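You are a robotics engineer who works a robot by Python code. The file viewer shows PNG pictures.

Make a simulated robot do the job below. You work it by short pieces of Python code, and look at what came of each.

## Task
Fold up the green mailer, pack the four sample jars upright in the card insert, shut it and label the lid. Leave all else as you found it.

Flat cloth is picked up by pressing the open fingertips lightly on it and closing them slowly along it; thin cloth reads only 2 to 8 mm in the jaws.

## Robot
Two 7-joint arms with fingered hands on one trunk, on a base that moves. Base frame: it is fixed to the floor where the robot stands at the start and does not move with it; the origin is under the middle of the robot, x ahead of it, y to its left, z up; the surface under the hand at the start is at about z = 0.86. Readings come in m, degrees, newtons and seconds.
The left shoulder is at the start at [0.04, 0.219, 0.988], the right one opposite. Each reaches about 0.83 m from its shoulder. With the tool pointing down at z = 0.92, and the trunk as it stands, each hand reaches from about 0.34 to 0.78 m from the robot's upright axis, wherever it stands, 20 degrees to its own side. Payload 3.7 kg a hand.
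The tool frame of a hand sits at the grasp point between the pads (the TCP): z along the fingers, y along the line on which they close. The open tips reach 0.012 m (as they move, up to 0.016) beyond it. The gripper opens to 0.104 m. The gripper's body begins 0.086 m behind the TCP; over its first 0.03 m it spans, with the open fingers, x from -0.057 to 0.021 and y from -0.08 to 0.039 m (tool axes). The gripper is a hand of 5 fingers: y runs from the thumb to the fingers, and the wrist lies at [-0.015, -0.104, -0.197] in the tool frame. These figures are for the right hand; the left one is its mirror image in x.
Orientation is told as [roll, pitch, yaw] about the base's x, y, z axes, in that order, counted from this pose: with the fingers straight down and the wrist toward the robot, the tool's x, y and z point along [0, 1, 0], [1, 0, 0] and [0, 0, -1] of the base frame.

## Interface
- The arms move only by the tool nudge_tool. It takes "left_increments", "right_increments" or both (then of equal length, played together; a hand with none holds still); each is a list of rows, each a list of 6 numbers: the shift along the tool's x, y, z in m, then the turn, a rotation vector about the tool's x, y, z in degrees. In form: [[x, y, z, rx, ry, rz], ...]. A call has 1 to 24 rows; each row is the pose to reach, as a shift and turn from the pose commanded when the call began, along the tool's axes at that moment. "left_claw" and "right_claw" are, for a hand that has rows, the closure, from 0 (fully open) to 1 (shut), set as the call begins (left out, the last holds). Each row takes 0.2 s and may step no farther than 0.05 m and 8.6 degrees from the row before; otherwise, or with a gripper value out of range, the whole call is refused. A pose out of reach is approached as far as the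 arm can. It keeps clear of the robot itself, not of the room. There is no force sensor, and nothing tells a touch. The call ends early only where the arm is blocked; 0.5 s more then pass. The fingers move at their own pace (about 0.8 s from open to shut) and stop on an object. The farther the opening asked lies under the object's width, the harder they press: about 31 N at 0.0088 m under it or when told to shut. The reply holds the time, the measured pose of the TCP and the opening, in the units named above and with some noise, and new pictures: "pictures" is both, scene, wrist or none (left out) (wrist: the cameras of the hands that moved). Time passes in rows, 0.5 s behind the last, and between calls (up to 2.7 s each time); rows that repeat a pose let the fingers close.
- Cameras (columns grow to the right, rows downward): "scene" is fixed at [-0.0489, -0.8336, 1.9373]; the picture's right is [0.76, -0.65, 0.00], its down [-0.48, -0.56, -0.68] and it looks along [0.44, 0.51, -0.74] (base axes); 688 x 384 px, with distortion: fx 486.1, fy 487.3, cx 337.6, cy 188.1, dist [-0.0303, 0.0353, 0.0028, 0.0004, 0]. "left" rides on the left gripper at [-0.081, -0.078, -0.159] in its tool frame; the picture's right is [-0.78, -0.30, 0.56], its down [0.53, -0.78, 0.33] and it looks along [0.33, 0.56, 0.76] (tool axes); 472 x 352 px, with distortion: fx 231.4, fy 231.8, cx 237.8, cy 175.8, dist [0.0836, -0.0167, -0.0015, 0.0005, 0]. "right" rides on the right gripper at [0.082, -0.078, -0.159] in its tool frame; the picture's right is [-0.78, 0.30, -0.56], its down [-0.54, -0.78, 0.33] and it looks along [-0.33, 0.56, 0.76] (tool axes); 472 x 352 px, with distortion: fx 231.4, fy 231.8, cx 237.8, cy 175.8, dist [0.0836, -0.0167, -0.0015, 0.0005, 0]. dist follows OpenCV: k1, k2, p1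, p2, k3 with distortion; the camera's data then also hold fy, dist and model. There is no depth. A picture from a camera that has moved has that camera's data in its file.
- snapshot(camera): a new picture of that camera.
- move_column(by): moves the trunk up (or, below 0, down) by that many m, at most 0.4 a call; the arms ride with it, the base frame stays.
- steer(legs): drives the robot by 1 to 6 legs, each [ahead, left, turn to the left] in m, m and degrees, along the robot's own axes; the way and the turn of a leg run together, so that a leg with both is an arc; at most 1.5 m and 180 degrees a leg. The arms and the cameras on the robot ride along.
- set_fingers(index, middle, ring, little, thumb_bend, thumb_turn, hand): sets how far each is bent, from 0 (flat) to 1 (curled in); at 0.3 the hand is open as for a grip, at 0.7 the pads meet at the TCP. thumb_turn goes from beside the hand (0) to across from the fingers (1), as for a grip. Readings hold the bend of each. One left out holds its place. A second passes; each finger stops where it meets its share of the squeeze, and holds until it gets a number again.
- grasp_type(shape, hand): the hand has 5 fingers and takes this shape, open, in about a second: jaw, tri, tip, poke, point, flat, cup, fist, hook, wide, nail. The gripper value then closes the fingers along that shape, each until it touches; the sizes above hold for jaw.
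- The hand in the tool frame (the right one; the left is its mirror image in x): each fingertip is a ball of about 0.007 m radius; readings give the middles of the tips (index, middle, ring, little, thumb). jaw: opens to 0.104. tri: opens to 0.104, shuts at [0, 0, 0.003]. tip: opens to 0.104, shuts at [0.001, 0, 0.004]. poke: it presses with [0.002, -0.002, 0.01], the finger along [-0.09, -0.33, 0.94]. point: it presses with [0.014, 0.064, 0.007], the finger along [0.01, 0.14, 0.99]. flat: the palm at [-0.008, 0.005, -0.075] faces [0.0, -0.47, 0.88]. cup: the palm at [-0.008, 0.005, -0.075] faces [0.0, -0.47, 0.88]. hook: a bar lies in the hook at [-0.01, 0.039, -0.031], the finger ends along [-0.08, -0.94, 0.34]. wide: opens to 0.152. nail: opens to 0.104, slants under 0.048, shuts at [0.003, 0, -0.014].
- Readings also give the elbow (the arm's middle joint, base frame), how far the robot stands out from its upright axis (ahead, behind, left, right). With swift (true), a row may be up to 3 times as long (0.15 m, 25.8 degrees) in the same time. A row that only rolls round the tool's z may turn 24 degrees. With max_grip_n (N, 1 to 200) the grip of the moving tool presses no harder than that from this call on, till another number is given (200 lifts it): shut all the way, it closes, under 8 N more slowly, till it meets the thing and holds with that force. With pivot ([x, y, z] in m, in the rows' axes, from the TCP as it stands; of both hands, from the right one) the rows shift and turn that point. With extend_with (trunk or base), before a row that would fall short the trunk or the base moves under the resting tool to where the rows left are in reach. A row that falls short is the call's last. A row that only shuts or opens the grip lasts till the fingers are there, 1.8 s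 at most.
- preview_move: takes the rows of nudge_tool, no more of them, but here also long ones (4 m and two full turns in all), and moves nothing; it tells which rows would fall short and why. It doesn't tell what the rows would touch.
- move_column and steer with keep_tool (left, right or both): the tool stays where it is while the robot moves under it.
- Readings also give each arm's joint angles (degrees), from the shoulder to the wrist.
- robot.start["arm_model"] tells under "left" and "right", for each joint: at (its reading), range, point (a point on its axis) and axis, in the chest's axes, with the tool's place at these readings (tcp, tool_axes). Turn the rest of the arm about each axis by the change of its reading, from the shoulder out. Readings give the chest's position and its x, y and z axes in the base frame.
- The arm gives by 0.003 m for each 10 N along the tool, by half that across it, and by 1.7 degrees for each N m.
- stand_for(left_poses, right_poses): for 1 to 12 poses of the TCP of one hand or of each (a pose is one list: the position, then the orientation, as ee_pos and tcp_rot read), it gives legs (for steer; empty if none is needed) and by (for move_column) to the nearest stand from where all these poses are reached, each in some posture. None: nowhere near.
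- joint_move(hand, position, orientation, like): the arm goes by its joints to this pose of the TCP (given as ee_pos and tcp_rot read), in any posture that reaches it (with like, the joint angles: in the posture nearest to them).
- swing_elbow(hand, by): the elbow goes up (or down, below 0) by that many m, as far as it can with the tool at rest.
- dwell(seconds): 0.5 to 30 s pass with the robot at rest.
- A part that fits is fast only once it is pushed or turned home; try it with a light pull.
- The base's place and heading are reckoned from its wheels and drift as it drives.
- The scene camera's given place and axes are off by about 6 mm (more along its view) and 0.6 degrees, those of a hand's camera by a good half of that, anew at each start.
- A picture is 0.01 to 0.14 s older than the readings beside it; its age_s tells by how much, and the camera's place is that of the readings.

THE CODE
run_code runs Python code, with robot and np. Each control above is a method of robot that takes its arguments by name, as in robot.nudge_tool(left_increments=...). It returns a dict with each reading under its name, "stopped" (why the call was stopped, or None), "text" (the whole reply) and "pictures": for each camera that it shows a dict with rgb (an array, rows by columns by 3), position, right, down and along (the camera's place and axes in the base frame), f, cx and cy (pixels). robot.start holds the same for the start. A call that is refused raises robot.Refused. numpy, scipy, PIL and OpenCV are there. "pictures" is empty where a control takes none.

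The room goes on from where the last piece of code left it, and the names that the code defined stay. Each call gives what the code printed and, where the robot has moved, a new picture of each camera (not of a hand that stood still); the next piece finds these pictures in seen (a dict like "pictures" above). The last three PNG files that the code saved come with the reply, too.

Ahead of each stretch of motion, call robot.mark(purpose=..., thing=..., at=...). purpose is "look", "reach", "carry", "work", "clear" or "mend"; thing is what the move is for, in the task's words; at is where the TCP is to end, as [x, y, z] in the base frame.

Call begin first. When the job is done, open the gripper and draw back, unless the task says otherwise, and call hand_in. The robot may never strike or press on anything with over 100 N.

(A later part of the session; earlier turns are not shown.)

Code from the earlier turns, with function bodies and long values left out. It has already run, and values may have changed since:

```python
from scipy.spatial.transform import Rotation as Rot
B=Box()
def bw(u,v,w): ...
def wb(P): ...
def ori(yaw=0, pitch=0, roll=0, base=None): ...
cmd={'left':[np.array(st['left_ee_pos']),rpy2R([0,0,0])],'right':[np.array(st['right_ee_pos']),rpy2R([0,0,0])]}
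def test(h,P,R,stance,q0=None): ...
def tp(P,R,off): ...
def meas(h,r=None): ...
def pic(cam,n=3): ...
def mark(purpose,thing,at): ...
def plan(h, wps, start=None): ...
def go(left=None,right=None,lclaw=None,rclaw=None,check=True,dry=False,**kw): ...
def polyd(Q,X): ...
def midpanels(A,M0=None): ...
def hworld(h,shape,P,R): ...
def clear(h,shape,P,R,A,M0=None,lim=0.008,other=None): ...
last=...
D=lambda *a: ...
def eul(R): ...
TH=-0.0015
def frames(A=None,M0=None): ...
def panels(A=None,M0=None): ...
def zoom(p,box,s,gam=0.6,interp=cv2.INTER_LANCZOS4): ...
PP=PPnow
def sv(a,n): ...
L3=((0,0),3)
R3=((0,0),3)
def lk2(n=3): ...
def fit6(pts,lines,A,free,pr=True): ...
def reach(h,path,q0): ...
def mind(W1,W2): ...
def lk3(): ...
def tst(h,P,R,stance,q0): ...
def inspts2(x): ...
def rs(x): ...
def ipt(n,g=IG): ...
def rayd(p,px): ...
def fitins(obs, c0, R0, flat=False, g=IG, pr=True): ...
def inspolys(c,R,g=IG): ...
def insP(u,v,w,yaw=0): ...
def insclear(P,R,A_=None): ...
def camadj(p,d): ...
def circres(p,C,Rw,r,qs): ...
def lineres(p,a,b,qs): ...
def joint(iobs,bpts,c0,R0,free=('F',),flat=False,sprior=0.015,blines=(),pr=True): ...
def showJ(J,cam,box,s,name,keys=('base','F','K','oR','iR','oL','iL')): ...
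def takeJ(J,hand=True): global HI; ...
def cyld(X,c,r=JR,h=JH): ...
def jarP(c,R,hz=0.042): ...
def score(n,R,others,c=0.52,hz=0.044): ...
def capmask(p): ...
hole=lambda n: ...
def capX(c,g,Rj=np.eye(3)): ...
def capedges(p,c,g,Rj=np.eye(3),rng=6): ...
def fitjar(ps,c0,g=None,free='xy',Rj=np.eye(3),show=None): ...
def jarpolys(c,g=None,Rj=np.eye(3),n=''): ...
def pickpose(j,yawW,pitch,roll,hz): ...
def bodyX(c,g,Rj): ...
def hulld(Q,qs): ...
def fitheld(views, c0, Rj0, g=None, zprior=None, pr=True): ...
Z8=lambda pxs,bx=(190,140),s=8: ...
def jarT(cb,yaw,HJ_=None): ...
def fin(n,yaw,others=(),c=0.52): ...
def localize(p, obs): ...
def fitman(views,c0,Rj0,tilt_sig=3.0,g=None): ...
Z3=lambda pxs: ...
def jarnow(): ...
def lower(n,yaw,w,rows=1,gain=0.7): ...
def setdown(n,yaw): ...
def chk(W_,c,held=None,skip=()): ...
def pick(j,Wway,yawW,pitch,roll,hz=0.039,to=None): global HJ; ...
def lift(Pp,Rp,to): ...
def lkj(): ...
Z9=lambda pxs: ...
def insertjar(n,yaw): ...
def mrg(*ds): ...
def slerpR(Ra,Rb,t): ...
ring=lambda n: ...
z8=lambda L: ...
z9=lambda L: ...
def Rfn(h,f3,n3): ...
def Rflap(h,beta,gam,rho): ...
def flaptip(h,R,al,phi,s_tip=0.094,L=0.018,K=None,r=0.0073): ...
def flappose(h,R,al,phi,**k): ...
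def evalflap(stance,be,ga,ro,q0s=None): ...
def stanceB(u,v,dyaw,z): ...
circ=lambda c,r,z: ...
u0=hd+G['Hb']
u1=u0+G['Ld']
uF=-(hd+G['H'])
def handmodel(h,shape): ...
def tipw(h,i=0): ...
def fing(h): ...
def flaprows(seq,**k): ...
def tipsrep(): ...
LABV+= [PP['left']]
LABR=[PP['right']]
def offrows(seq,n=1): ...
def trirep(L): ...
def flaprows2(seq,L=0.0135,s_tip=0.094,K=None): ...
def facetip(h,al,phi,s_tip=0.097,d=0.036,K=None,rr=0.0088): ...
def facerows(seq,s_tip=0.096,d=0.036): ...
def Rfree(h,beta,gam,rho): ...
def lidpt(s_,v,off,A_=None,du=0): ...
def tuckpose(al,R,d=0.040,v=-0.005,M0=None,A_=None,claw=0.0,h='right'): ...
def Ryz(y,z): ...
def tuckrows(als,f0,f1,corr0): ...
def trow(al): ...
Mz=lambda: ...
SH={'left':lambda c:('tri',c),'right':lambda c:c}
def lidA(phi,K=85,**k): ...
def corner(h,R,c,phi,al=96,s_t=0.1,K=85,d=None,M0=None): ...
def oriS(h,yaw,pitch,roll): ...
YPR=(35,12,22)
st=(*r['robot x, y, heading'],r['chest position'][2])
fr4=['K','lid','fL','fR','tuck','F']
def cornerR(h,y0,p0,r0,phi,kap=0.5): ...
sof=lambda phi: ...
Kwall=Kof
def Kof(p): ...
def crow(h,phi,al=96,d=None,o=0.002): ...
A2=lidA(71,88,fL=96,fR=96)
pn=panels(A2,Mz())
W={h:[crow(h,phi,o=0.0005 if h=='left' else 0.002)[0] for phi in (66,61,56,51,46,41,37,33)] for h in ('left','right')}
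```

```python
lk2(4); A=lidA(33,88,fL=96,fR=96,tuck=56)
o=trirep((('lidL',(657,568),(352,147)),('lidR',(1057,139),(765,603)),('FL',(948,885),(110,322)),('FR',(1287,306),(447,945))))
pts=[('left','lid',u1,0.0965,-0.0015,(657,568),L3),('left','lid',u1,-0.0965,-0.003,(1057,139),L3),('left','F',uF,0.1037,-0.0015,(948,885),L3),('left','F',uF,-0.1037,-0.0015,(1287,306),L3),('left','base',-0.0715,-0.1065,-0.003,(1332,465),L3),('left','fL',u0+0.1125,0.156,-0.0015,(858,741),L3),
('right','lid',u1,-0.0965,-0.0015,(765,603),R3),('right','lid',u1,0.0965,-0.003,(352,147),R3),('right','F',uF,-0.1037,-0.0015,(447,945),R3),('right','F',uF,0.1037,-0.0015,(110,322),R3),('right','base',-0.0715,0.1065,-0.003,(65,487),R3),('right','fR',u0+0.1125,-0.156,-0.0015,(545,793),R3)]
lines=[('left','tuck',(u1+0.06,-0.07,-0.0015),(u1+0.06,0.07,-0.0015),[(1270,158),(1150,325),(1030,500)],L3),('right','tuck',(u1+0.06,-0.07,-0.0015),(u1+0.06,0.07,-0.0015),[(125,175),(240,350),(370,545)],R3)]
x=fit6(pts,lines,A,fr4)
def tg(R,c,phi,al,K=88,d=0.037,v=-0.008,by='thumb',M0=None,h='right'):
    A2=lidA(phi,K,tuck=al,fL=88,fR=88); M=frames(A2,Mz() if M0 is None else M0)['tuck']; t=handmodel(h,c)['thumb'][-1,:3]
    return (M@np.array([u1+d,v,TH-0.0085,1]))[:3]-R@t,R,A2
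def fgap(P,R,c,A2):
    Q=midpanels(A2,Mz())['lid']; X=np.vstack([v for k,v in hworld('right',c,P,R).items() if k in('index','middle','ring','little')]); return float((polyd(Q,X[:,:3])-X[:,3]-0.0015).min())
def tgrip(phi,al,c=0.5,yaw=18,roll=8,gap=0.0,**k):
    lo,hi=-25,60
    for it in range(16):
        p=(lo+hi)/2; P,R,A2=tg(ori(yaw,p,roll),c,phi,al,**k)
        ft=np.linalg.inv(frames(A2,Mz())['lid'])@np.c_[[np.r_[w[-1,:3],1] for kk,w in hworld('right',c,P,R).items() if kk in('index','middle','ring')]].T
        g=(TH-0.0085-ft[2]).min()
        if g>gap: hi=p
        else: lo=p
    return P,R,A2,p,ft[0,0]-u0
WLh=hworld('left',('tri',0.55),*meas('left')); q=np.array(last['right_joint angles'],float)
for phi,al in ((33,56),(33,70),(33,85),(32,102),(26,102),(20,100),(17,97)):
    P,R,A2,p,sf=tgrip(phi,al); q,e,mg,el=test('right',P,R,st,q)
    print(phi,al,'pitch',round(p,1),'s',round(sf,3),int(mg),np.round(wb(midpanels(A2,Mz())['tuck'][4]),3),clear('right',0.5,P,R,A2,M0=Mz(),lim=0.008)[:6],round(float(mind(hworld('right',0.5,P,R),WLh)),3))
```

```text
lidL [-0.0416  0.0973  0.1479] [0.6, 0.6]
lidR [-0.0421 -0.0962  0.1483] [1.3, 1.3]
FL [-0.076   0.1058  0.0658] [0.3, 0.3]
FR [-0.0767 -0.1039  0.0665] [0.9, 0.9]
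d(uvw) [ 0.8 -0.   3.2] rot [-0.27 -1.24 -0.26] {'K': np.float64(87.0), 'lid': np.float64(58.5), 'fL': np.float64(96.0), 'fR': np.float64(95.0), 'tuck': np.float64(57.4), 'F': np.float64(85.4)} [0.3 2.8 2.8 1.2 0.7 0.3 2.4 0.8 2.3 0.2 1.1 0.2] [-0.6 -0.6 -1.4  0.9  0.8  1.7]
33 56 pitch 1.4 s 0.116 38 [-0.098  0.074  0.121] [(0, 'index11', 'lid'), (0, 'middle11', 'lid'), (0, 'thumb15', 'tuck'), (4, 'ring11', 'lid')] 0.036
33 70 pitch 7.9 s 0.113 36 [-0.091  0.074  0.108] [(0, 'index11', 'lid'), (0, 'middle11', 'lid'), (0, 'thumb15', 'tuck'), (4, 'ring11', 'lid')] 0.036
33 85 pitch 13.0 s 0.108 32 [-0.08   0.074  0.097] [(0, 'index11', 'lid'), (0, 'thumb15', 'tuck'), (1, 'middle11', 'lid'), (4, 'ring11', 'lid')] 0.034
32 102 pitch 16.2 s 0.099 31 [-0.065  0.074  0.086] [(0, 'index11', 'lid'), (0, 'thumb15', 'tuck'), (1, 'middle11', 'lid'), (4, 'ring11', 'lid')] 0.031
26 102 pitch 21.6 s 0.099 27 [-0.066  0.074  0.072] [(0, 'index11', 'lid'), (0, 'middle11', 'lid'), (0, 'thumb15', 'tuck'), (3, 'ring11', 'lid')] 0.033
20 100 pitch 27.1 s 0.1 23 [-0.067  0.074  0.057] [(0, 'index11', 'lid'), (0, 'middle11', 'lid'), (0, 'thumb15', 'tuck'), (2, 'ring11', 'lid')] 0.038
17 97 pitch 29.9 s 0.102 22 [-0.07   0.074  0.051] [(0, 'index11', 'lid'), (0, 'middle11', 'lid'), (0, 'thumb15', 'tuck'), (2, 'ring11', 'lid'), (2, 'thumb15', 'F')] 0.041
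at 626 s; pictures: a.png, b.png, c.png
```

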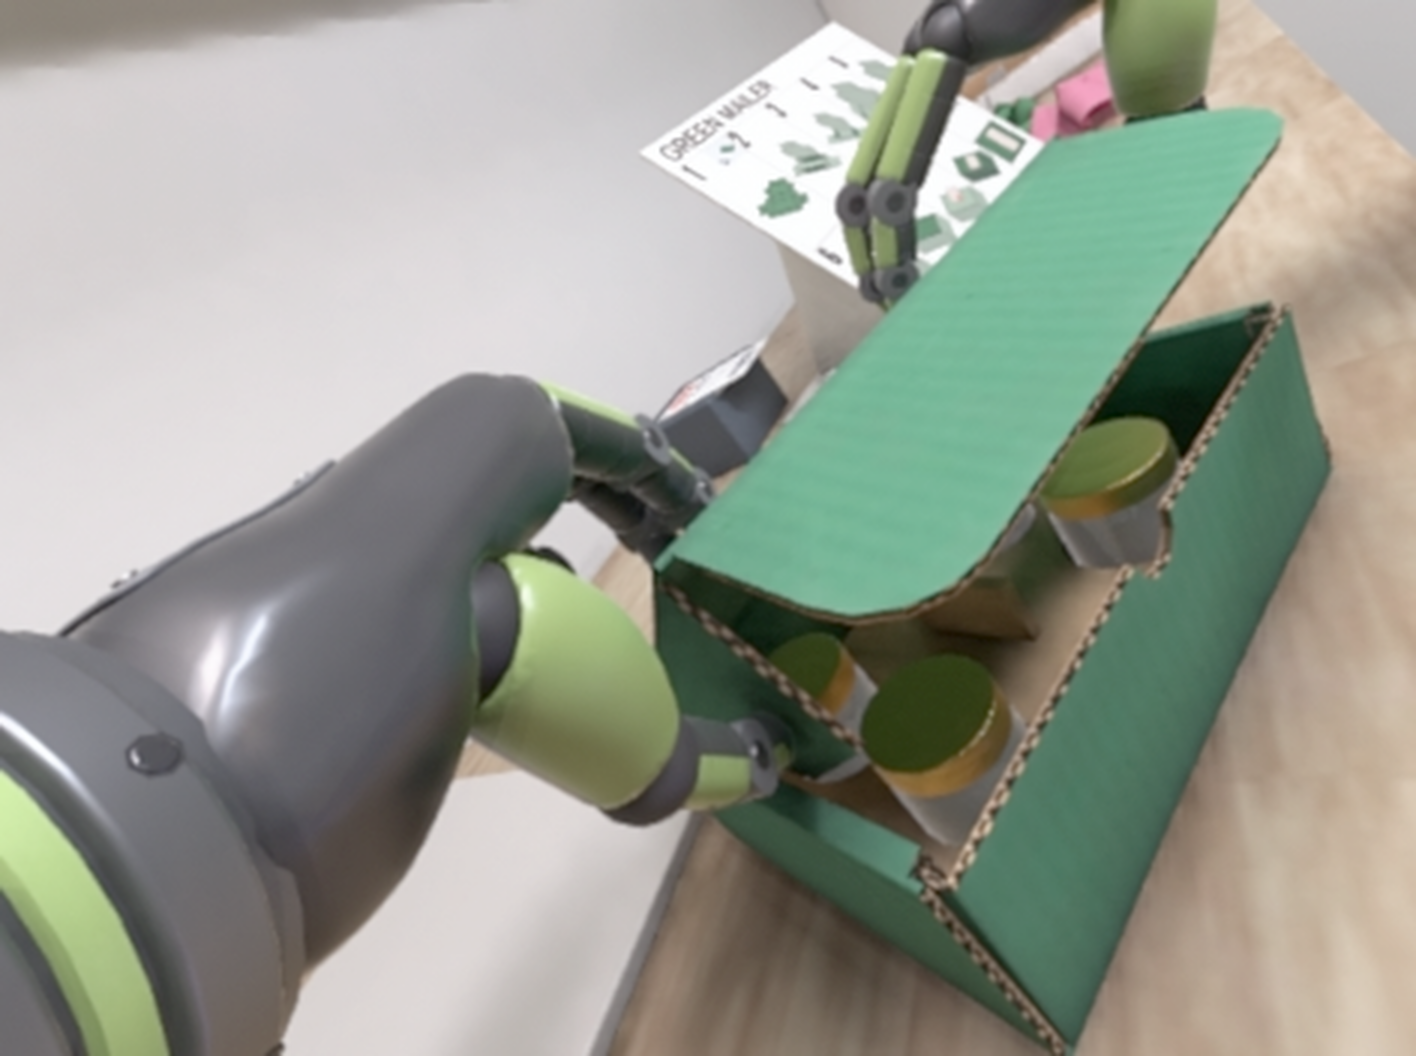

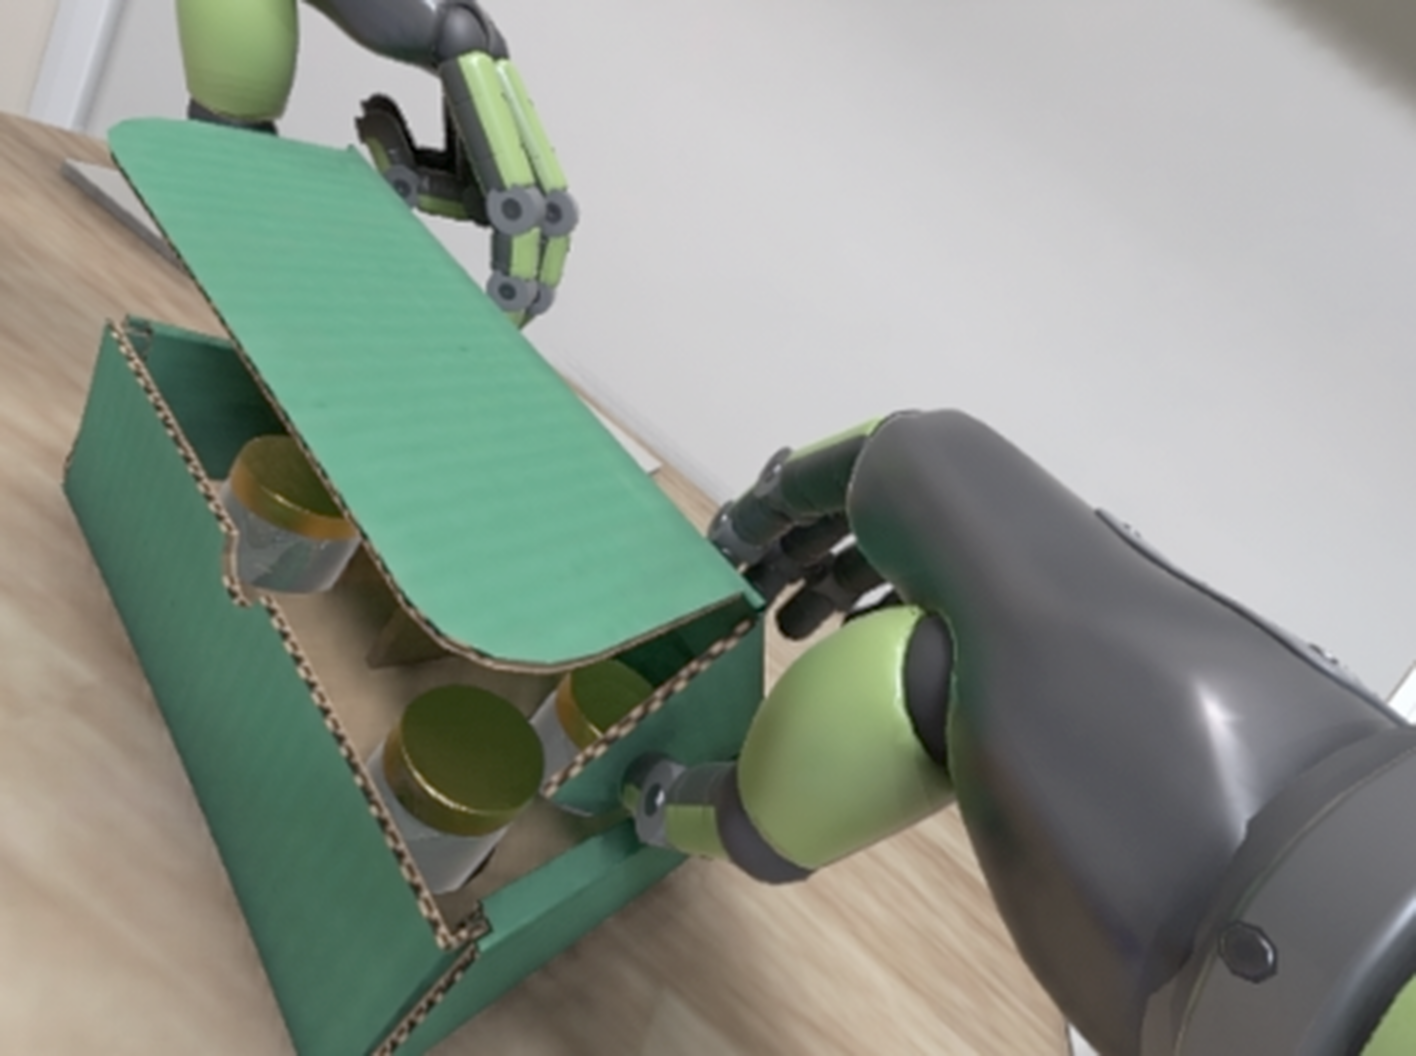

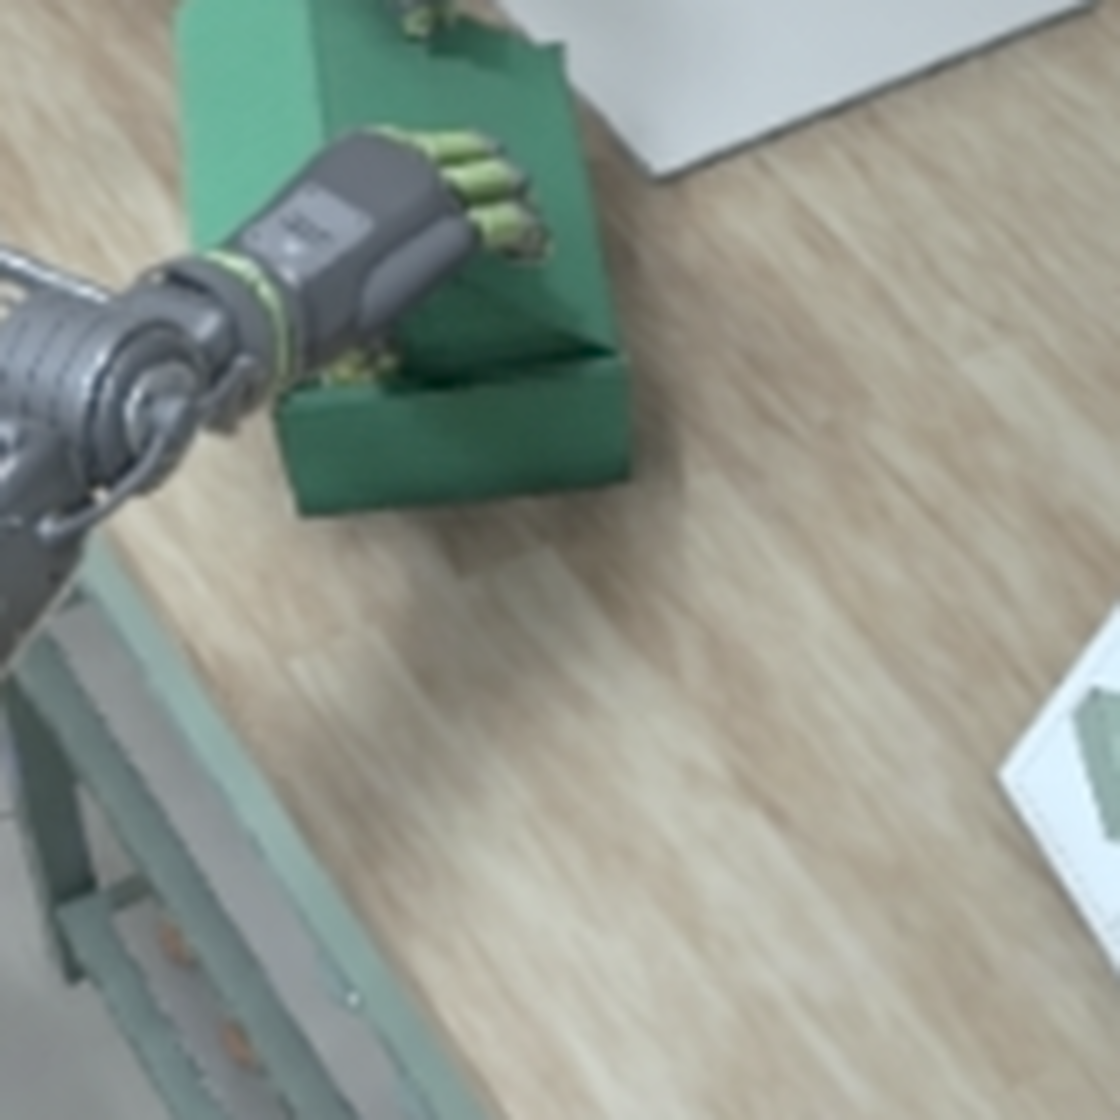

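```python
ZO=0.0028; B.c=B.c+D(0.0005,0.0003,0); A=lidA(34,87.5,fL=88,fR=88,tuck=56.5,F=85.5)
PA,RA,_,p,sf=tgrip(34,56.5,K=87.5,v=-0.004); print(p,sf)
Pr,Rr=cmd['right']; Pl,Rl=cmd['left']
WR=[(Pr+D(0,-0.008,0.001),Rr,1),(Pr+D(-0.002,-0.02,0.025),slerpR(Rr,RA,0.15),1),(Pr+D(-0.012,-0.012,0.065),slerpR(Rr,RA,0.5),3),(PA+D(0,-0.012,0.022),slerpR(Rr,RA,0.93),3),(PA+D(0,0,0.006),RA,1),(PA,RA,1)]
PL1=Pl+D(0,0.007,0)
plR=plan('right',WR); print([ (clear('right',0.52,*b,A,M0=Mz(),lim=0.03) or [('-',)])[0] for b in plR]); print(reach('right',plR,last['right_joint angles']))
print(max(round(float(np.degrees(Rot.from_matrix(a[1].T@b[1]).magnitude())),1) for a,b in zip([cmd['right']]+plR,plR)))
WRh=hworld('right',0.5,PA,RA)
for ypr in ((-80,25,0),(-70,25,-5),(-85,35,0),(-70,35,-5)):
    R=ori(*ypr); P=tp(bw(0.10,0.028,0.048),R,handmodel('left',('tri',0.9))['index'][-1,:3])
    for it in range(80):
        cl=[c for c in clear('left',('tri',0.9),P,R,A,M0=Mz(),lim=0.1) if c[2] in('K','lid','oL','eKL','iL','sL')]
        if cl[0][0]<=0: break
        P=P-D(0.0005,0,0)
    print(ypr,np.round(wb(P),3),clear('left',('tri',0.9),P,R,A,M0=Mz(),lim=0.012),tst('left',P,R,st,last['left_joint angles']),round(float(mind(WRh,hworld('left',('tri',0.9),P,R))),3))
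```

```text
0.7778167724609375 0.11594639763501602
[(-1, 'index11', 'lid'), (14, 'thumb15', 'fR'), (11, 'thumb15', 'fR'), (8, 'thumb15', 'lid'), (10, 'thumb15', 'lid'), (9, 'thumb15', 'tuck'), (14, 'thumb15', 'tuck'), (18, 'index11', 'lid'), (4, 'index11', 'lid'), (-1, 'index11', 'lid')]
('35 34 34 34 35 36 38 41 42 42', array([ 96,  27, -83, 101,  69, -72,  62]))
6.1
(-80, 25, 0) [0.094 0.042 0.049] [(0, 'thumb9', 'K'), (0, 'thumb9', 'lid'), (6, 'thumb8', 'fL'), (7, 'index7', 'K'), (7, 'index7', 'lid'), (12, 'thumb8', 'eKL')] 24(e26) 0.081
(-70, 25, -5) [0.097 0.042 0.049] [(0, 'thumb9', 'K'), (0, 'thumb9', 'lid'), (6, 'thumb8', 'fL'), (12, 'thumb7', 'iL'), (12, 'thumb7', 'sL'), (12, 'thumb8', 'eKL')] 33(e35) 0.09
(-85, 35, 0) [0.094 0.042 0.047] [(0, 'thumb6', 'K'), (0, 'thumb6', 'lid'), (1, 'thumb6', 'fL'), (4, 'thumb6', 'eKL'), (5, 'index7', 'K'), (5, 'index7', 'lid'), (6, 'thumb5', 'oL'), (7, 'thumb6', 'iL'), (7, 'thumb6', 'sL')] 0!0.012(e2) 0.087
(-70, 35, -5) [0.102 0.042 0.047] [(-1, 'thumb6', 'K'), (-1, 'thumb6', 'lid'), (0, 'thumb6', 'fL'), (4, 'thumb6', 'eKL'), (6, 'thumb5', 'iL'), (6, 'thumb5', 'oL'), (6, 'thumb5', 'sL')] 30(e32) 0.095
at 626 s; pictures: none, as the robot has not moved
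```

```python
best=None
for ypr,c in (((-50,10,-5),0.2),((-55,10,0),0.1),((-45,5,-5),0.1),((-58,12,-5),0.2),((-58,8,0),0.0)):
    R=ori(*ypr); sh_=('tri',c); P=tp(bw(0.10,0.072,0.047),R,handmodel('left',sh_)['index'][-1,:3])
    for it in range(80):
        cl=[c_ for c_ in clear('left',sh_,P,R,A,M0=Mz(),lim=0.1) if c_[2] in('K','lid')]
        if cl[0][0]<=0: break
        P=P-D(0.0005,0,0)
    print(ypr,c,np.round(wb(P),3),clear('left',sh_,P,R,A,M0=Mz(),lim=0.012),tst('left',P,R,st,last['left_joint angles']),round(float(mind(WRh,hworld('left',sh_,P,R))),3))
print(eul(cmd['left'][1]), np.round(wb(np.array([0.72,0.08,0.866])),3))
```

```text
(-50, 10, -5) 0.2 [0.058 0.113 0.043] [(0, 'index6', 'K'), (0, 'index6', 'lid')] 54(e71) 0.095
(-55, 10, 0) 0.1 [0.061 0.12  0.043] [(0, 'index6', 'K'), (0, 'index6', 'lid'), (11, 'index5', 'fL')] 54(e71) 0.094
(-45, 5, -5) 0.1 [0.051 0.115 0.047] [(0, 'index6', 'K'), (0, 'index6', 'lid'), (11, 'ring4', 'oL'), (12, 'middle6', 'K'), (12, 'middle6', 'lid')] 52(e74) 0.091
(-58, 12, -5) 0.2 [0.064 0.116 0.042] [(0, 'index6', 'K'), (0, 'index6', 'lid'), (11, 'index5', 'fL')] 51(e63) 0.1
(-58, 8, 0) 0.0 [0.061 0.125 0.044] [(0, 'index6', 'K'), (0, 'index6', 'lid'), (10, 'index5', 'fL')] 51(e68) 0.096
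[-42.6  34.   -3. ] [0.109 0.079 0.005]
at 626 s; pictures: none, as the robot has not moved
```

```python
WR=[(Pr+D(0,-0.008,0.001),Rr,1),(Pr+D(-0.002,-0.022,0.025),slerpR(Rr,RA,0.15),1),(Pr+D(-0.012,-0.016,0.070),slerpR(Rr,RA,0.5),3),(PA+D(0,-0.014,0.024),slerpR(Rr,RA,0.93),3),(PA+D(0,0,0.006),RA,1),(PA+D(0,0,0.0005),RA,1)]
mark('reach','tuck flap of the green mailer',PA)
go(left=[(PL1,Rl,1),(PL1,Rl,9)],right=WR,rclaw=0.5)
print(last['right_fingertips'])
lk2(2); PP['scene']=pic('scene',2); sv(zoom(PP['scene'],(240,45,370,200),8,0.6),'c.png')
for ypr,c,vv in (((-50,0,-5),0.1,0.06),((-52,3,-5),0.05,0.055),((-55,0,-10),0.0,0.05)):
    R=ori(*ypr); sh_=('tri',c); P=tp(bw(0.10,vv,0.047),R,handmodel('left',sh_)['index'][-1,:3])
    for it in range(80):
        cl=[c_ for c_ in clear('left',sh_,P,R,A,M0=Mz(),lim=0.1) if c_[2] in('K','lid')]
        if cl[0][0]<=0: break
        P=P-D(0.0005,0,0)
    print(ypr,c,np.round(wb(P),3),clear('left',sh_,P,R,A,M0=Mz(),lim=0.015),tst('left',P,R,st,last['left_joint angles']),round(float(mind(WRh,hworld('left',sh_,P,R))),3))
```

```text
left tcp [0.6277 0.1548 0.9705] box [-0.0086  0.092   0.1094] err mm [-0.6 -0.1  0.3] deg [-0.2 -0.2 -0.2] gap 0.0463 bend [0.52, 0.52, 0.95, 0.96, 0.52, 1.0] q [ 52  47 -48 110  62 -38  10]
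right tcp [0.5495 0.1015 1.0069] box [-0.0455  0.0049  0.1458] err mm [ 0.9 -0.8 -1.2] deg [-0.2  0.   0.1] gap 0.0523 bend [0.51, 0.5, 0.5, 0.5, 0.5, 1.0] q [ 86  25 -69 101  62 -82  57]
[[0.006, 0.0326, 0.0038], [-0.0108, 0.0332, 0.0034], [-0.0283, 0.0334, 0.0], [-0.0427, 0.0351, -0.0126], [-0.0005, -0.0337, 0.0029]]
(-50, 0, -5) 0.1 [0.053 0.105 0.052] [(0, 'index7', 'K'), (0, 'index7', 'lid'), (8, 'ring4', 'K'), (8, 'ring4', 'oL'), (10, 'ring4', 'eKL'), (11, 'ring5', 'sL'), (12, 'ring4', 'fL'), (12, 'ring4', 'lid'), (13, 'middle6', 'K'), (13, 'middle6', 'lid'), (14, 'ring4', 'iL')] 46(e66) 0.082
(-52, 3, -5) 0.05 [0.054 0.103 0.049] [(0, 'index6', 'lid'), (0, 'index7', 'K'), (6, 'ring4', 'K'), (6, 'ring5', 'oL'), (8, 'ring4', 'eKL'), (10, 'ring4', 'lid'), (10, 'ring5', 'sL'), (11, 'ring4', 'fL'), (12, 'ring4', 'iL'), (13, 'middle6', 'K'), (13, 'middle6', 'lid')] 48(e66) 0.084
(-55, 0, -10) 0.0 [0.054 0.102 0.051] [(0, 'index7', 'K'), (0, 'index7', 'lid'), (7, 'ring4', 'K'), (7, 'ring5', 'oL'), (8, 'ring4', 'eKL'), (9, 'ring4', 'lid'), (10, 'ring4', 'fL'), (11, 'ring5', 'sL'), (13, 'middle6', 'K'), (13, 'middle6', 'lid'), (13, 'ring4', 'iL')] 42(e56) 0.088
at 629 s; pictures: scene, right, left, a.png, b.png, c.png
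```

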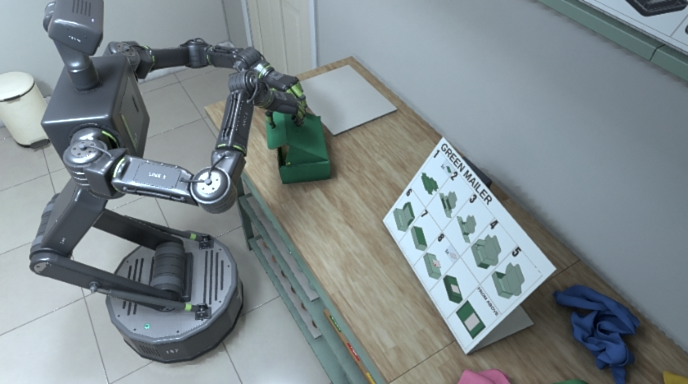

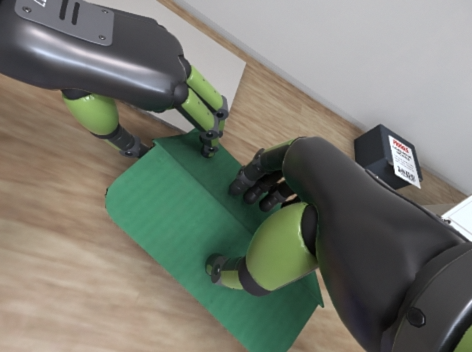

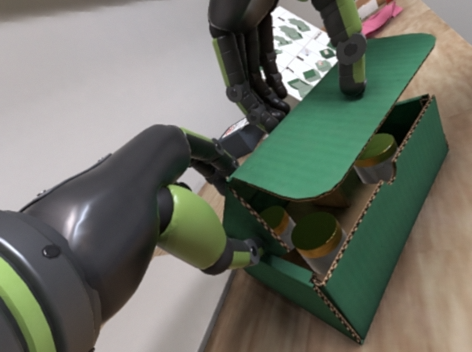

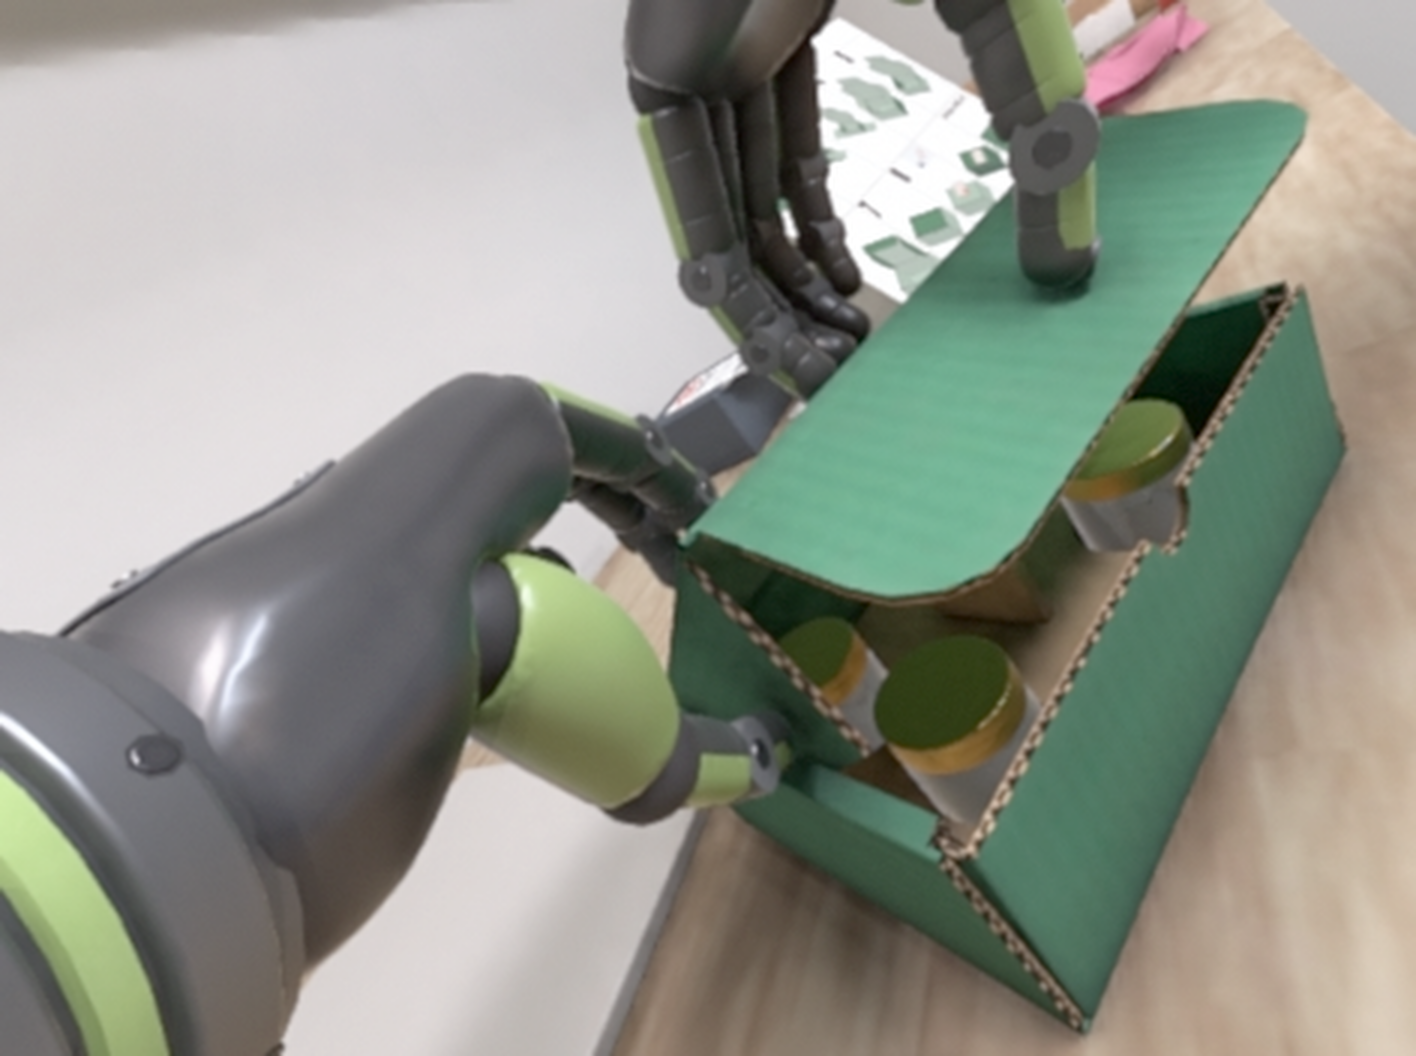

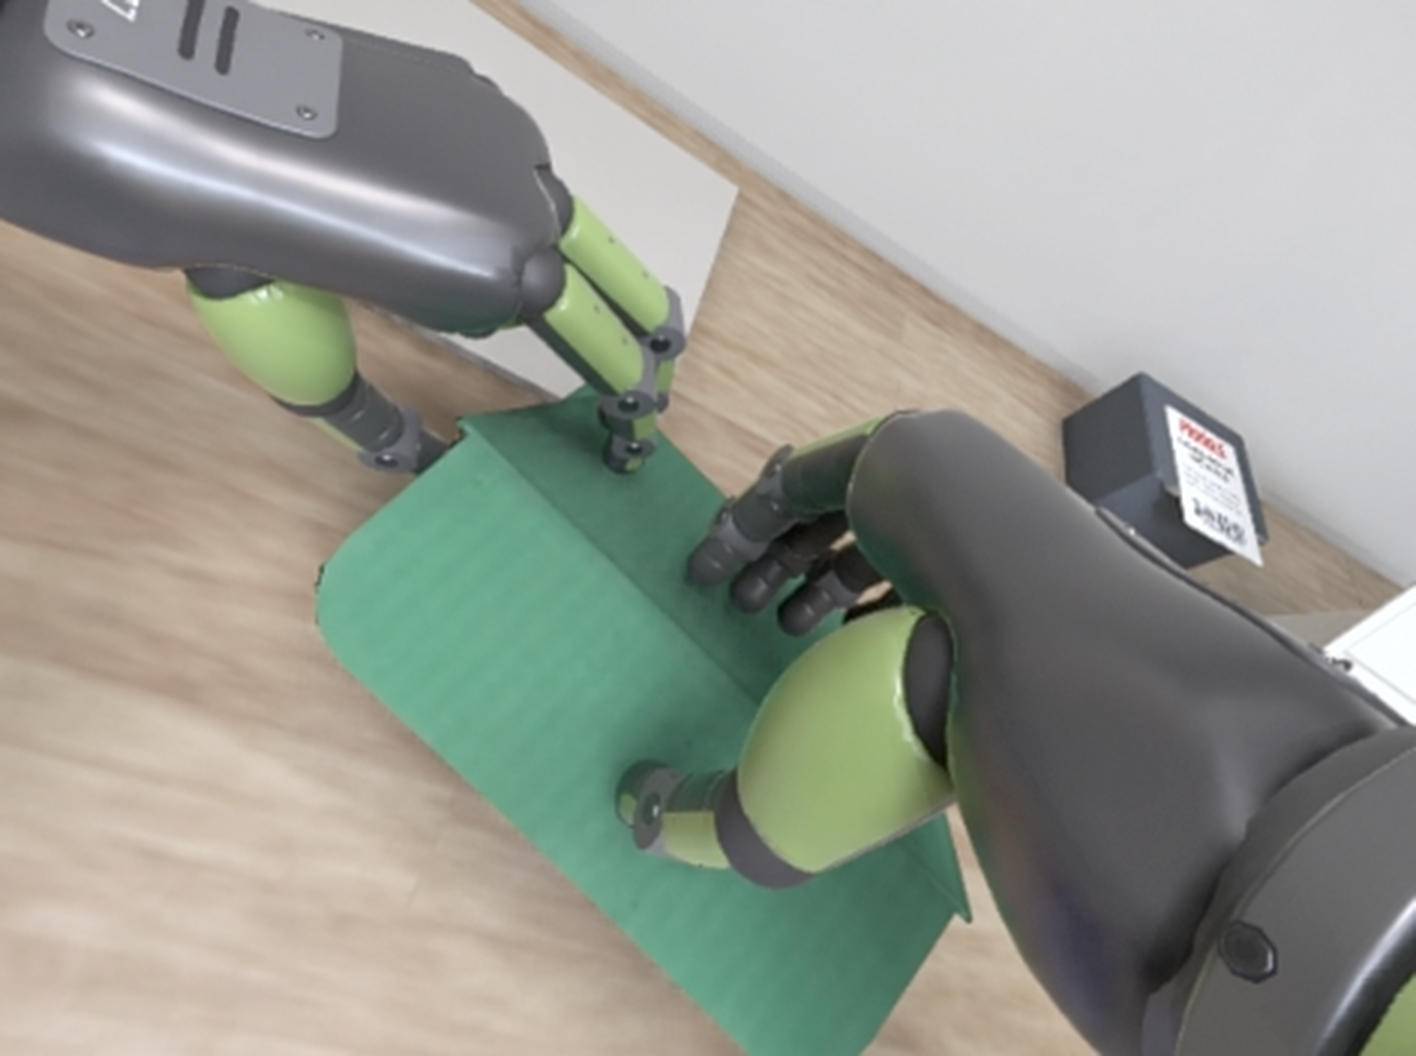

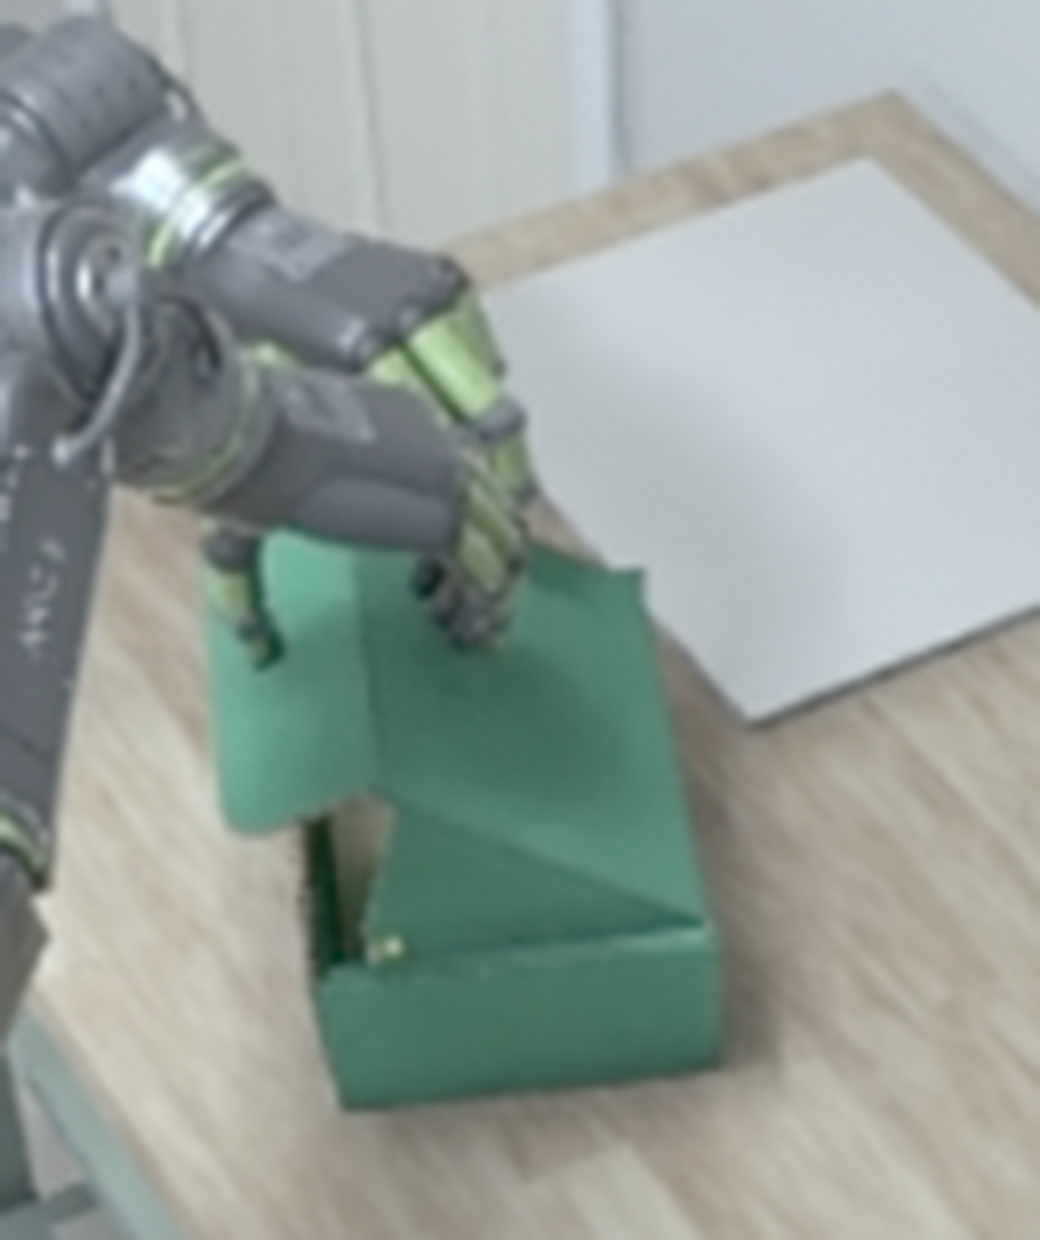

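```python
import inspect
LABR.append(PP['right'])
print(A)
print(B)
lk2(3)
```

```text
{'F': 85.5, 'K': 87.5, 'eFL': 89, 'eFR': 89, 'eKL': 89, 'eKR': 89, 'oL': 90, 'sL': 90, 'iL': 90, 'oR': 90, 'sR': 88, 'iR': 92, 'lid': 58.5, 'fL': 88, 'fR': 88, 'tuck': 56.5}
<Box object at 0x7fa8924fd160>
at 629 s; pictures: a.png, b.png, c.png
```

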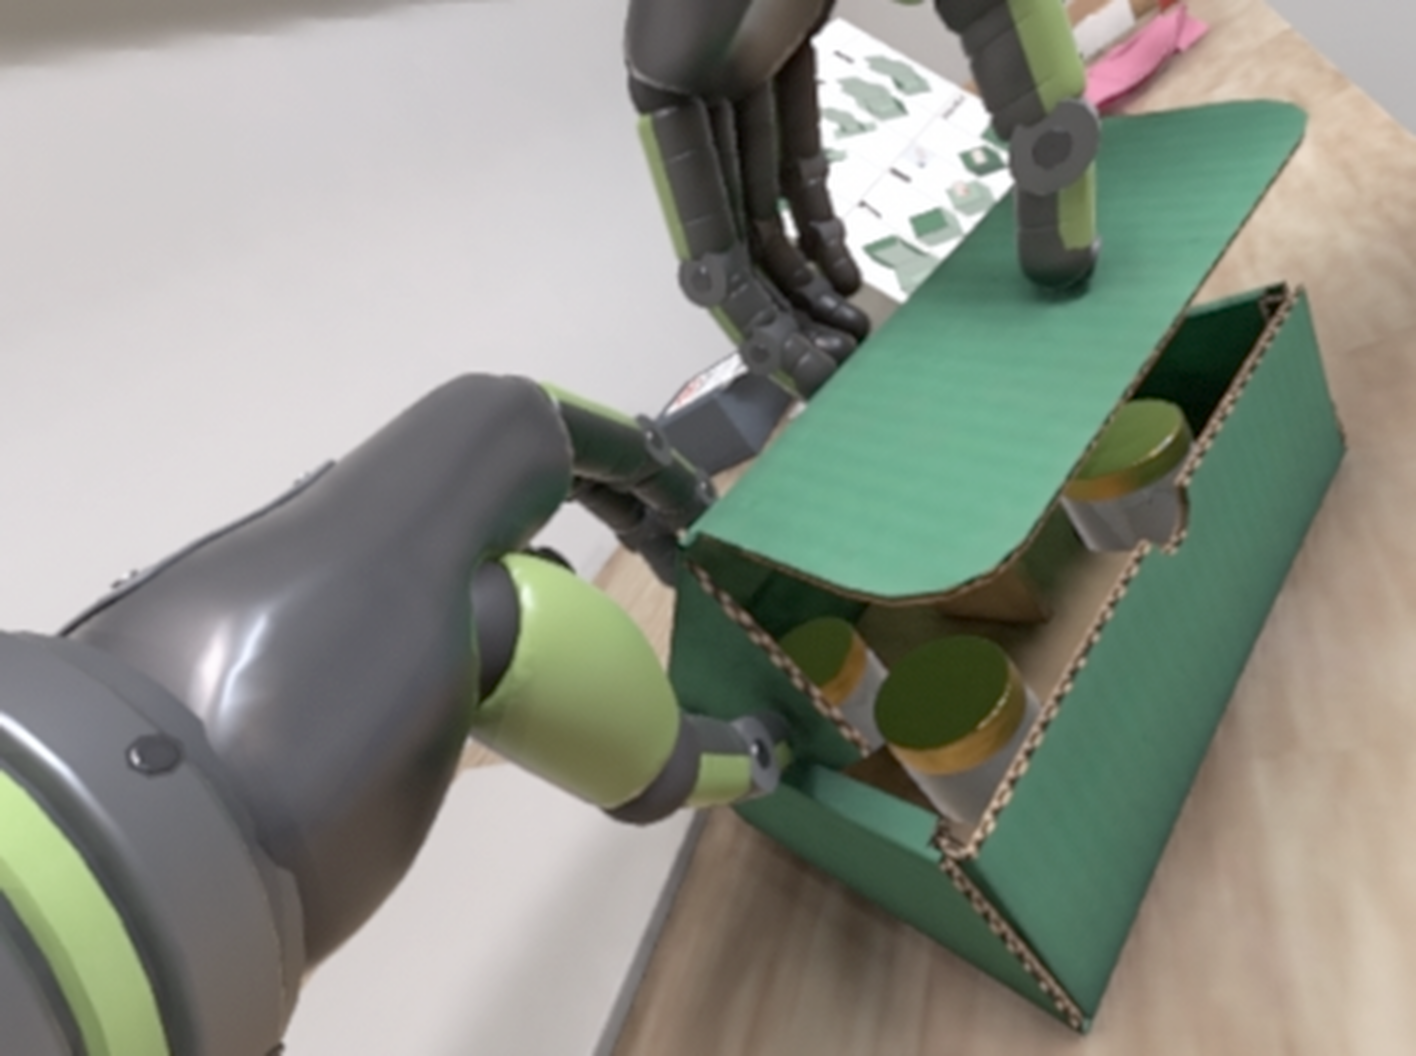

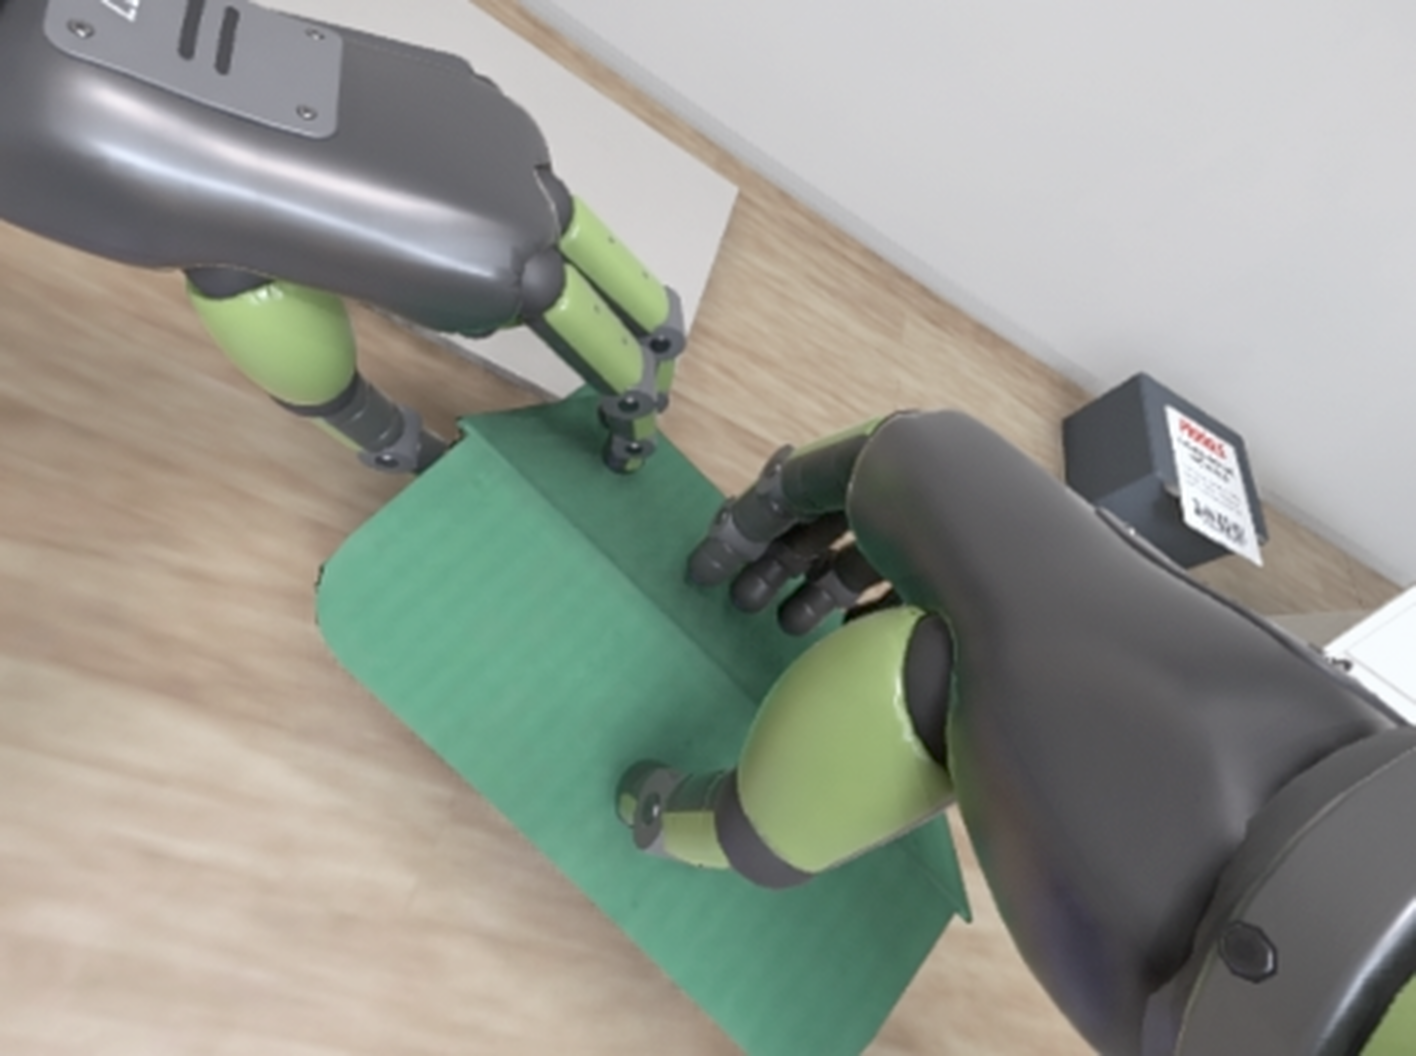

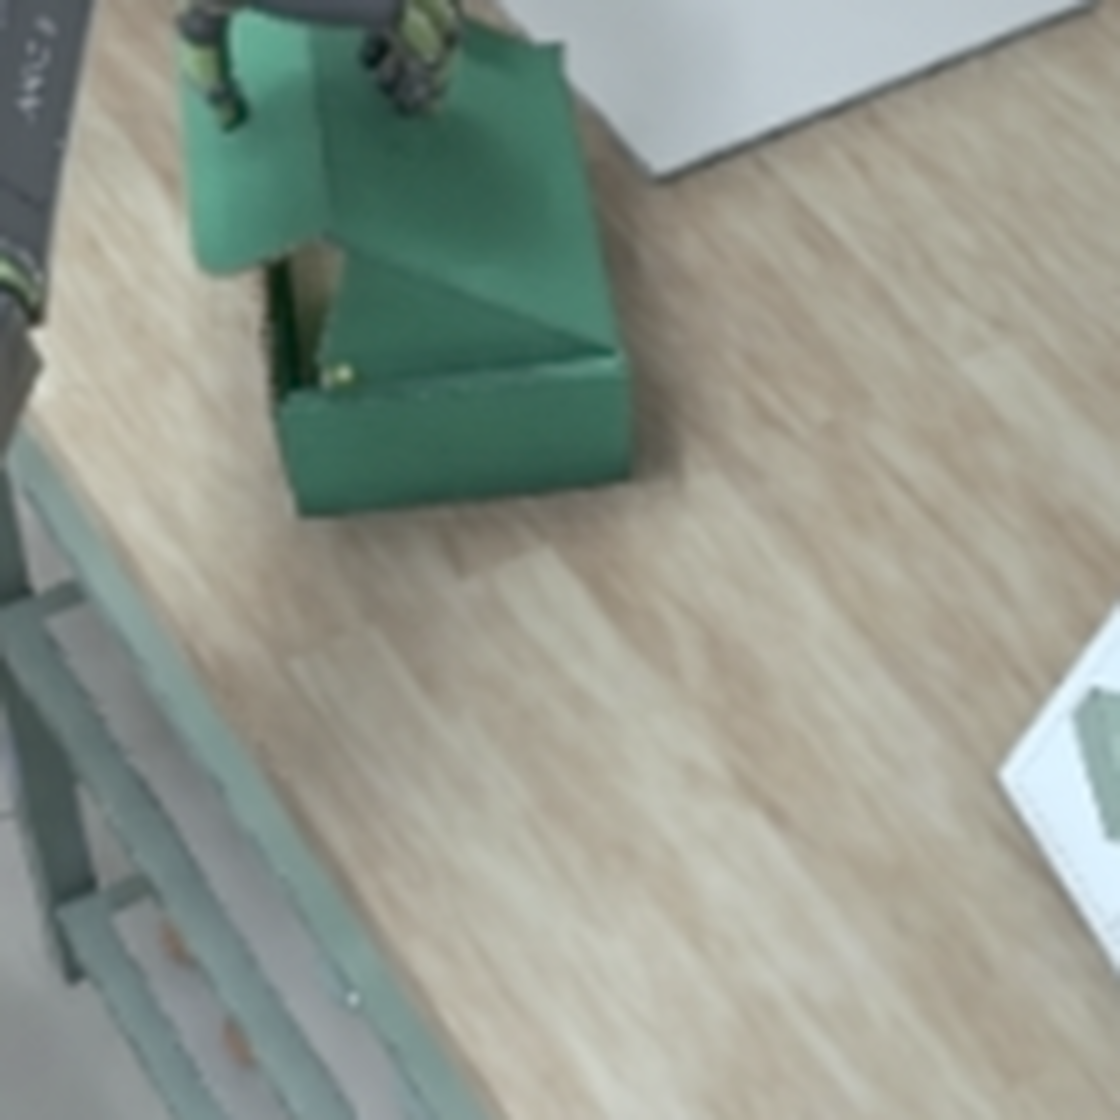

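```python
print(wb(cmd['left'][0]),eul(cmd['left'][1]),wb(cmd['right'][0]),eul(cmd['right'][1]))
print({k:(v.shape, v[:,3].round(4)[[0,-1]]) for k,v in hworld('left',('tri',0.1),*cmd['left']).items()})
seq=[(34,56.5),(33,70),(33,85),(32,102),(26,102),(20,100),(17,97)]
for phi,al in seq:
    P,R,A2,p,s_=tgrip(phi,al,K=87.5,v=-0.004)
    print(phi,al,wb(P).round(4),round(p,1),round(s_,4),clear('right',0.5,P,R,A2,M0=Mz(),lim=0.004))
```

```text
[-0.00808622  0.09210661  0.10914722] [-42.6  34.   -3. ] [-0.04645284  0.00566854  0.14698217] [18.   0.8  8. ]
{'thumb': ((16, 4), array([0.016 , 0.0072])), 'index': ((12, 4), array([0.0105, 0.0072])), 'middle': ((12, 4), array([0.0105, 0.0072])), 'ring': ((13, 4), array([0.0105, 0.007 ])), 'little': ((13, 4), array([0.0105, 0.007 ])), 'palm': ((22, 4), array([0.0155, 0.018 ])), 'wrist': ((2, 4), array([0.036, 0.05 ])), 'cam': ((1, 4), array([0.022, 0.022]))}
34 56.5 [-0.0465  0.0057  0.1465] 0.8 0.1159 [(0, 'index11', 'lid'), (0, 'middle11', 'lid'), (0, 'thumb15', 'tuck')]
33 70 [-0.0459  0.0054  0.1394] 7.9 0.1134 [(0, 'index11', 'lid'), (0, 'middle11', 'lid'), (0, 'thumb15', 'tuck')]
33 85 [-0.0416  0.0051  0.1338] 13.0 0.1084 [(0, 'index11', 'lid'), (0, 'thumb15', 'tuck'), (1, 'middle11', 'lid')]
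32 102 [-0.0348  0.0049  0.1256] 16.2 0.0992 [(0, 'index11', 'lid'), (0, 'thumb15', 'tuck'), (1, 'middle11', 'lid')]
26 102 [-0.0398  0.0044  0.1137] 21.6 0.0989 [(0, 'index11', 'lid'), (0, 'middle11', 'lid'), (0, 'thumb15', 'tuck'), (3, 'ring11', 'lid')]
20 100 [-0.0447  0.0039  0.102 ] 27.1 0.0999 [(0, 'index11', 'lid'), (0, 'middle11', 'lid'), (0, 'thumb15', 'tuck'), (2, 'ring11', 'lid')]
17 97 [-0.048   0.0035  0.0965] 29.9 0.1017 [(-1, 'thumb15', 'F'), (0, 'index11', 'lid'), (0, 'middle11', 'lid'), (0, 'thumb15', 'tuck'), (2, 'ring11', 'lid')]
at 629 s; pictures: none, as the robot has not moved
```

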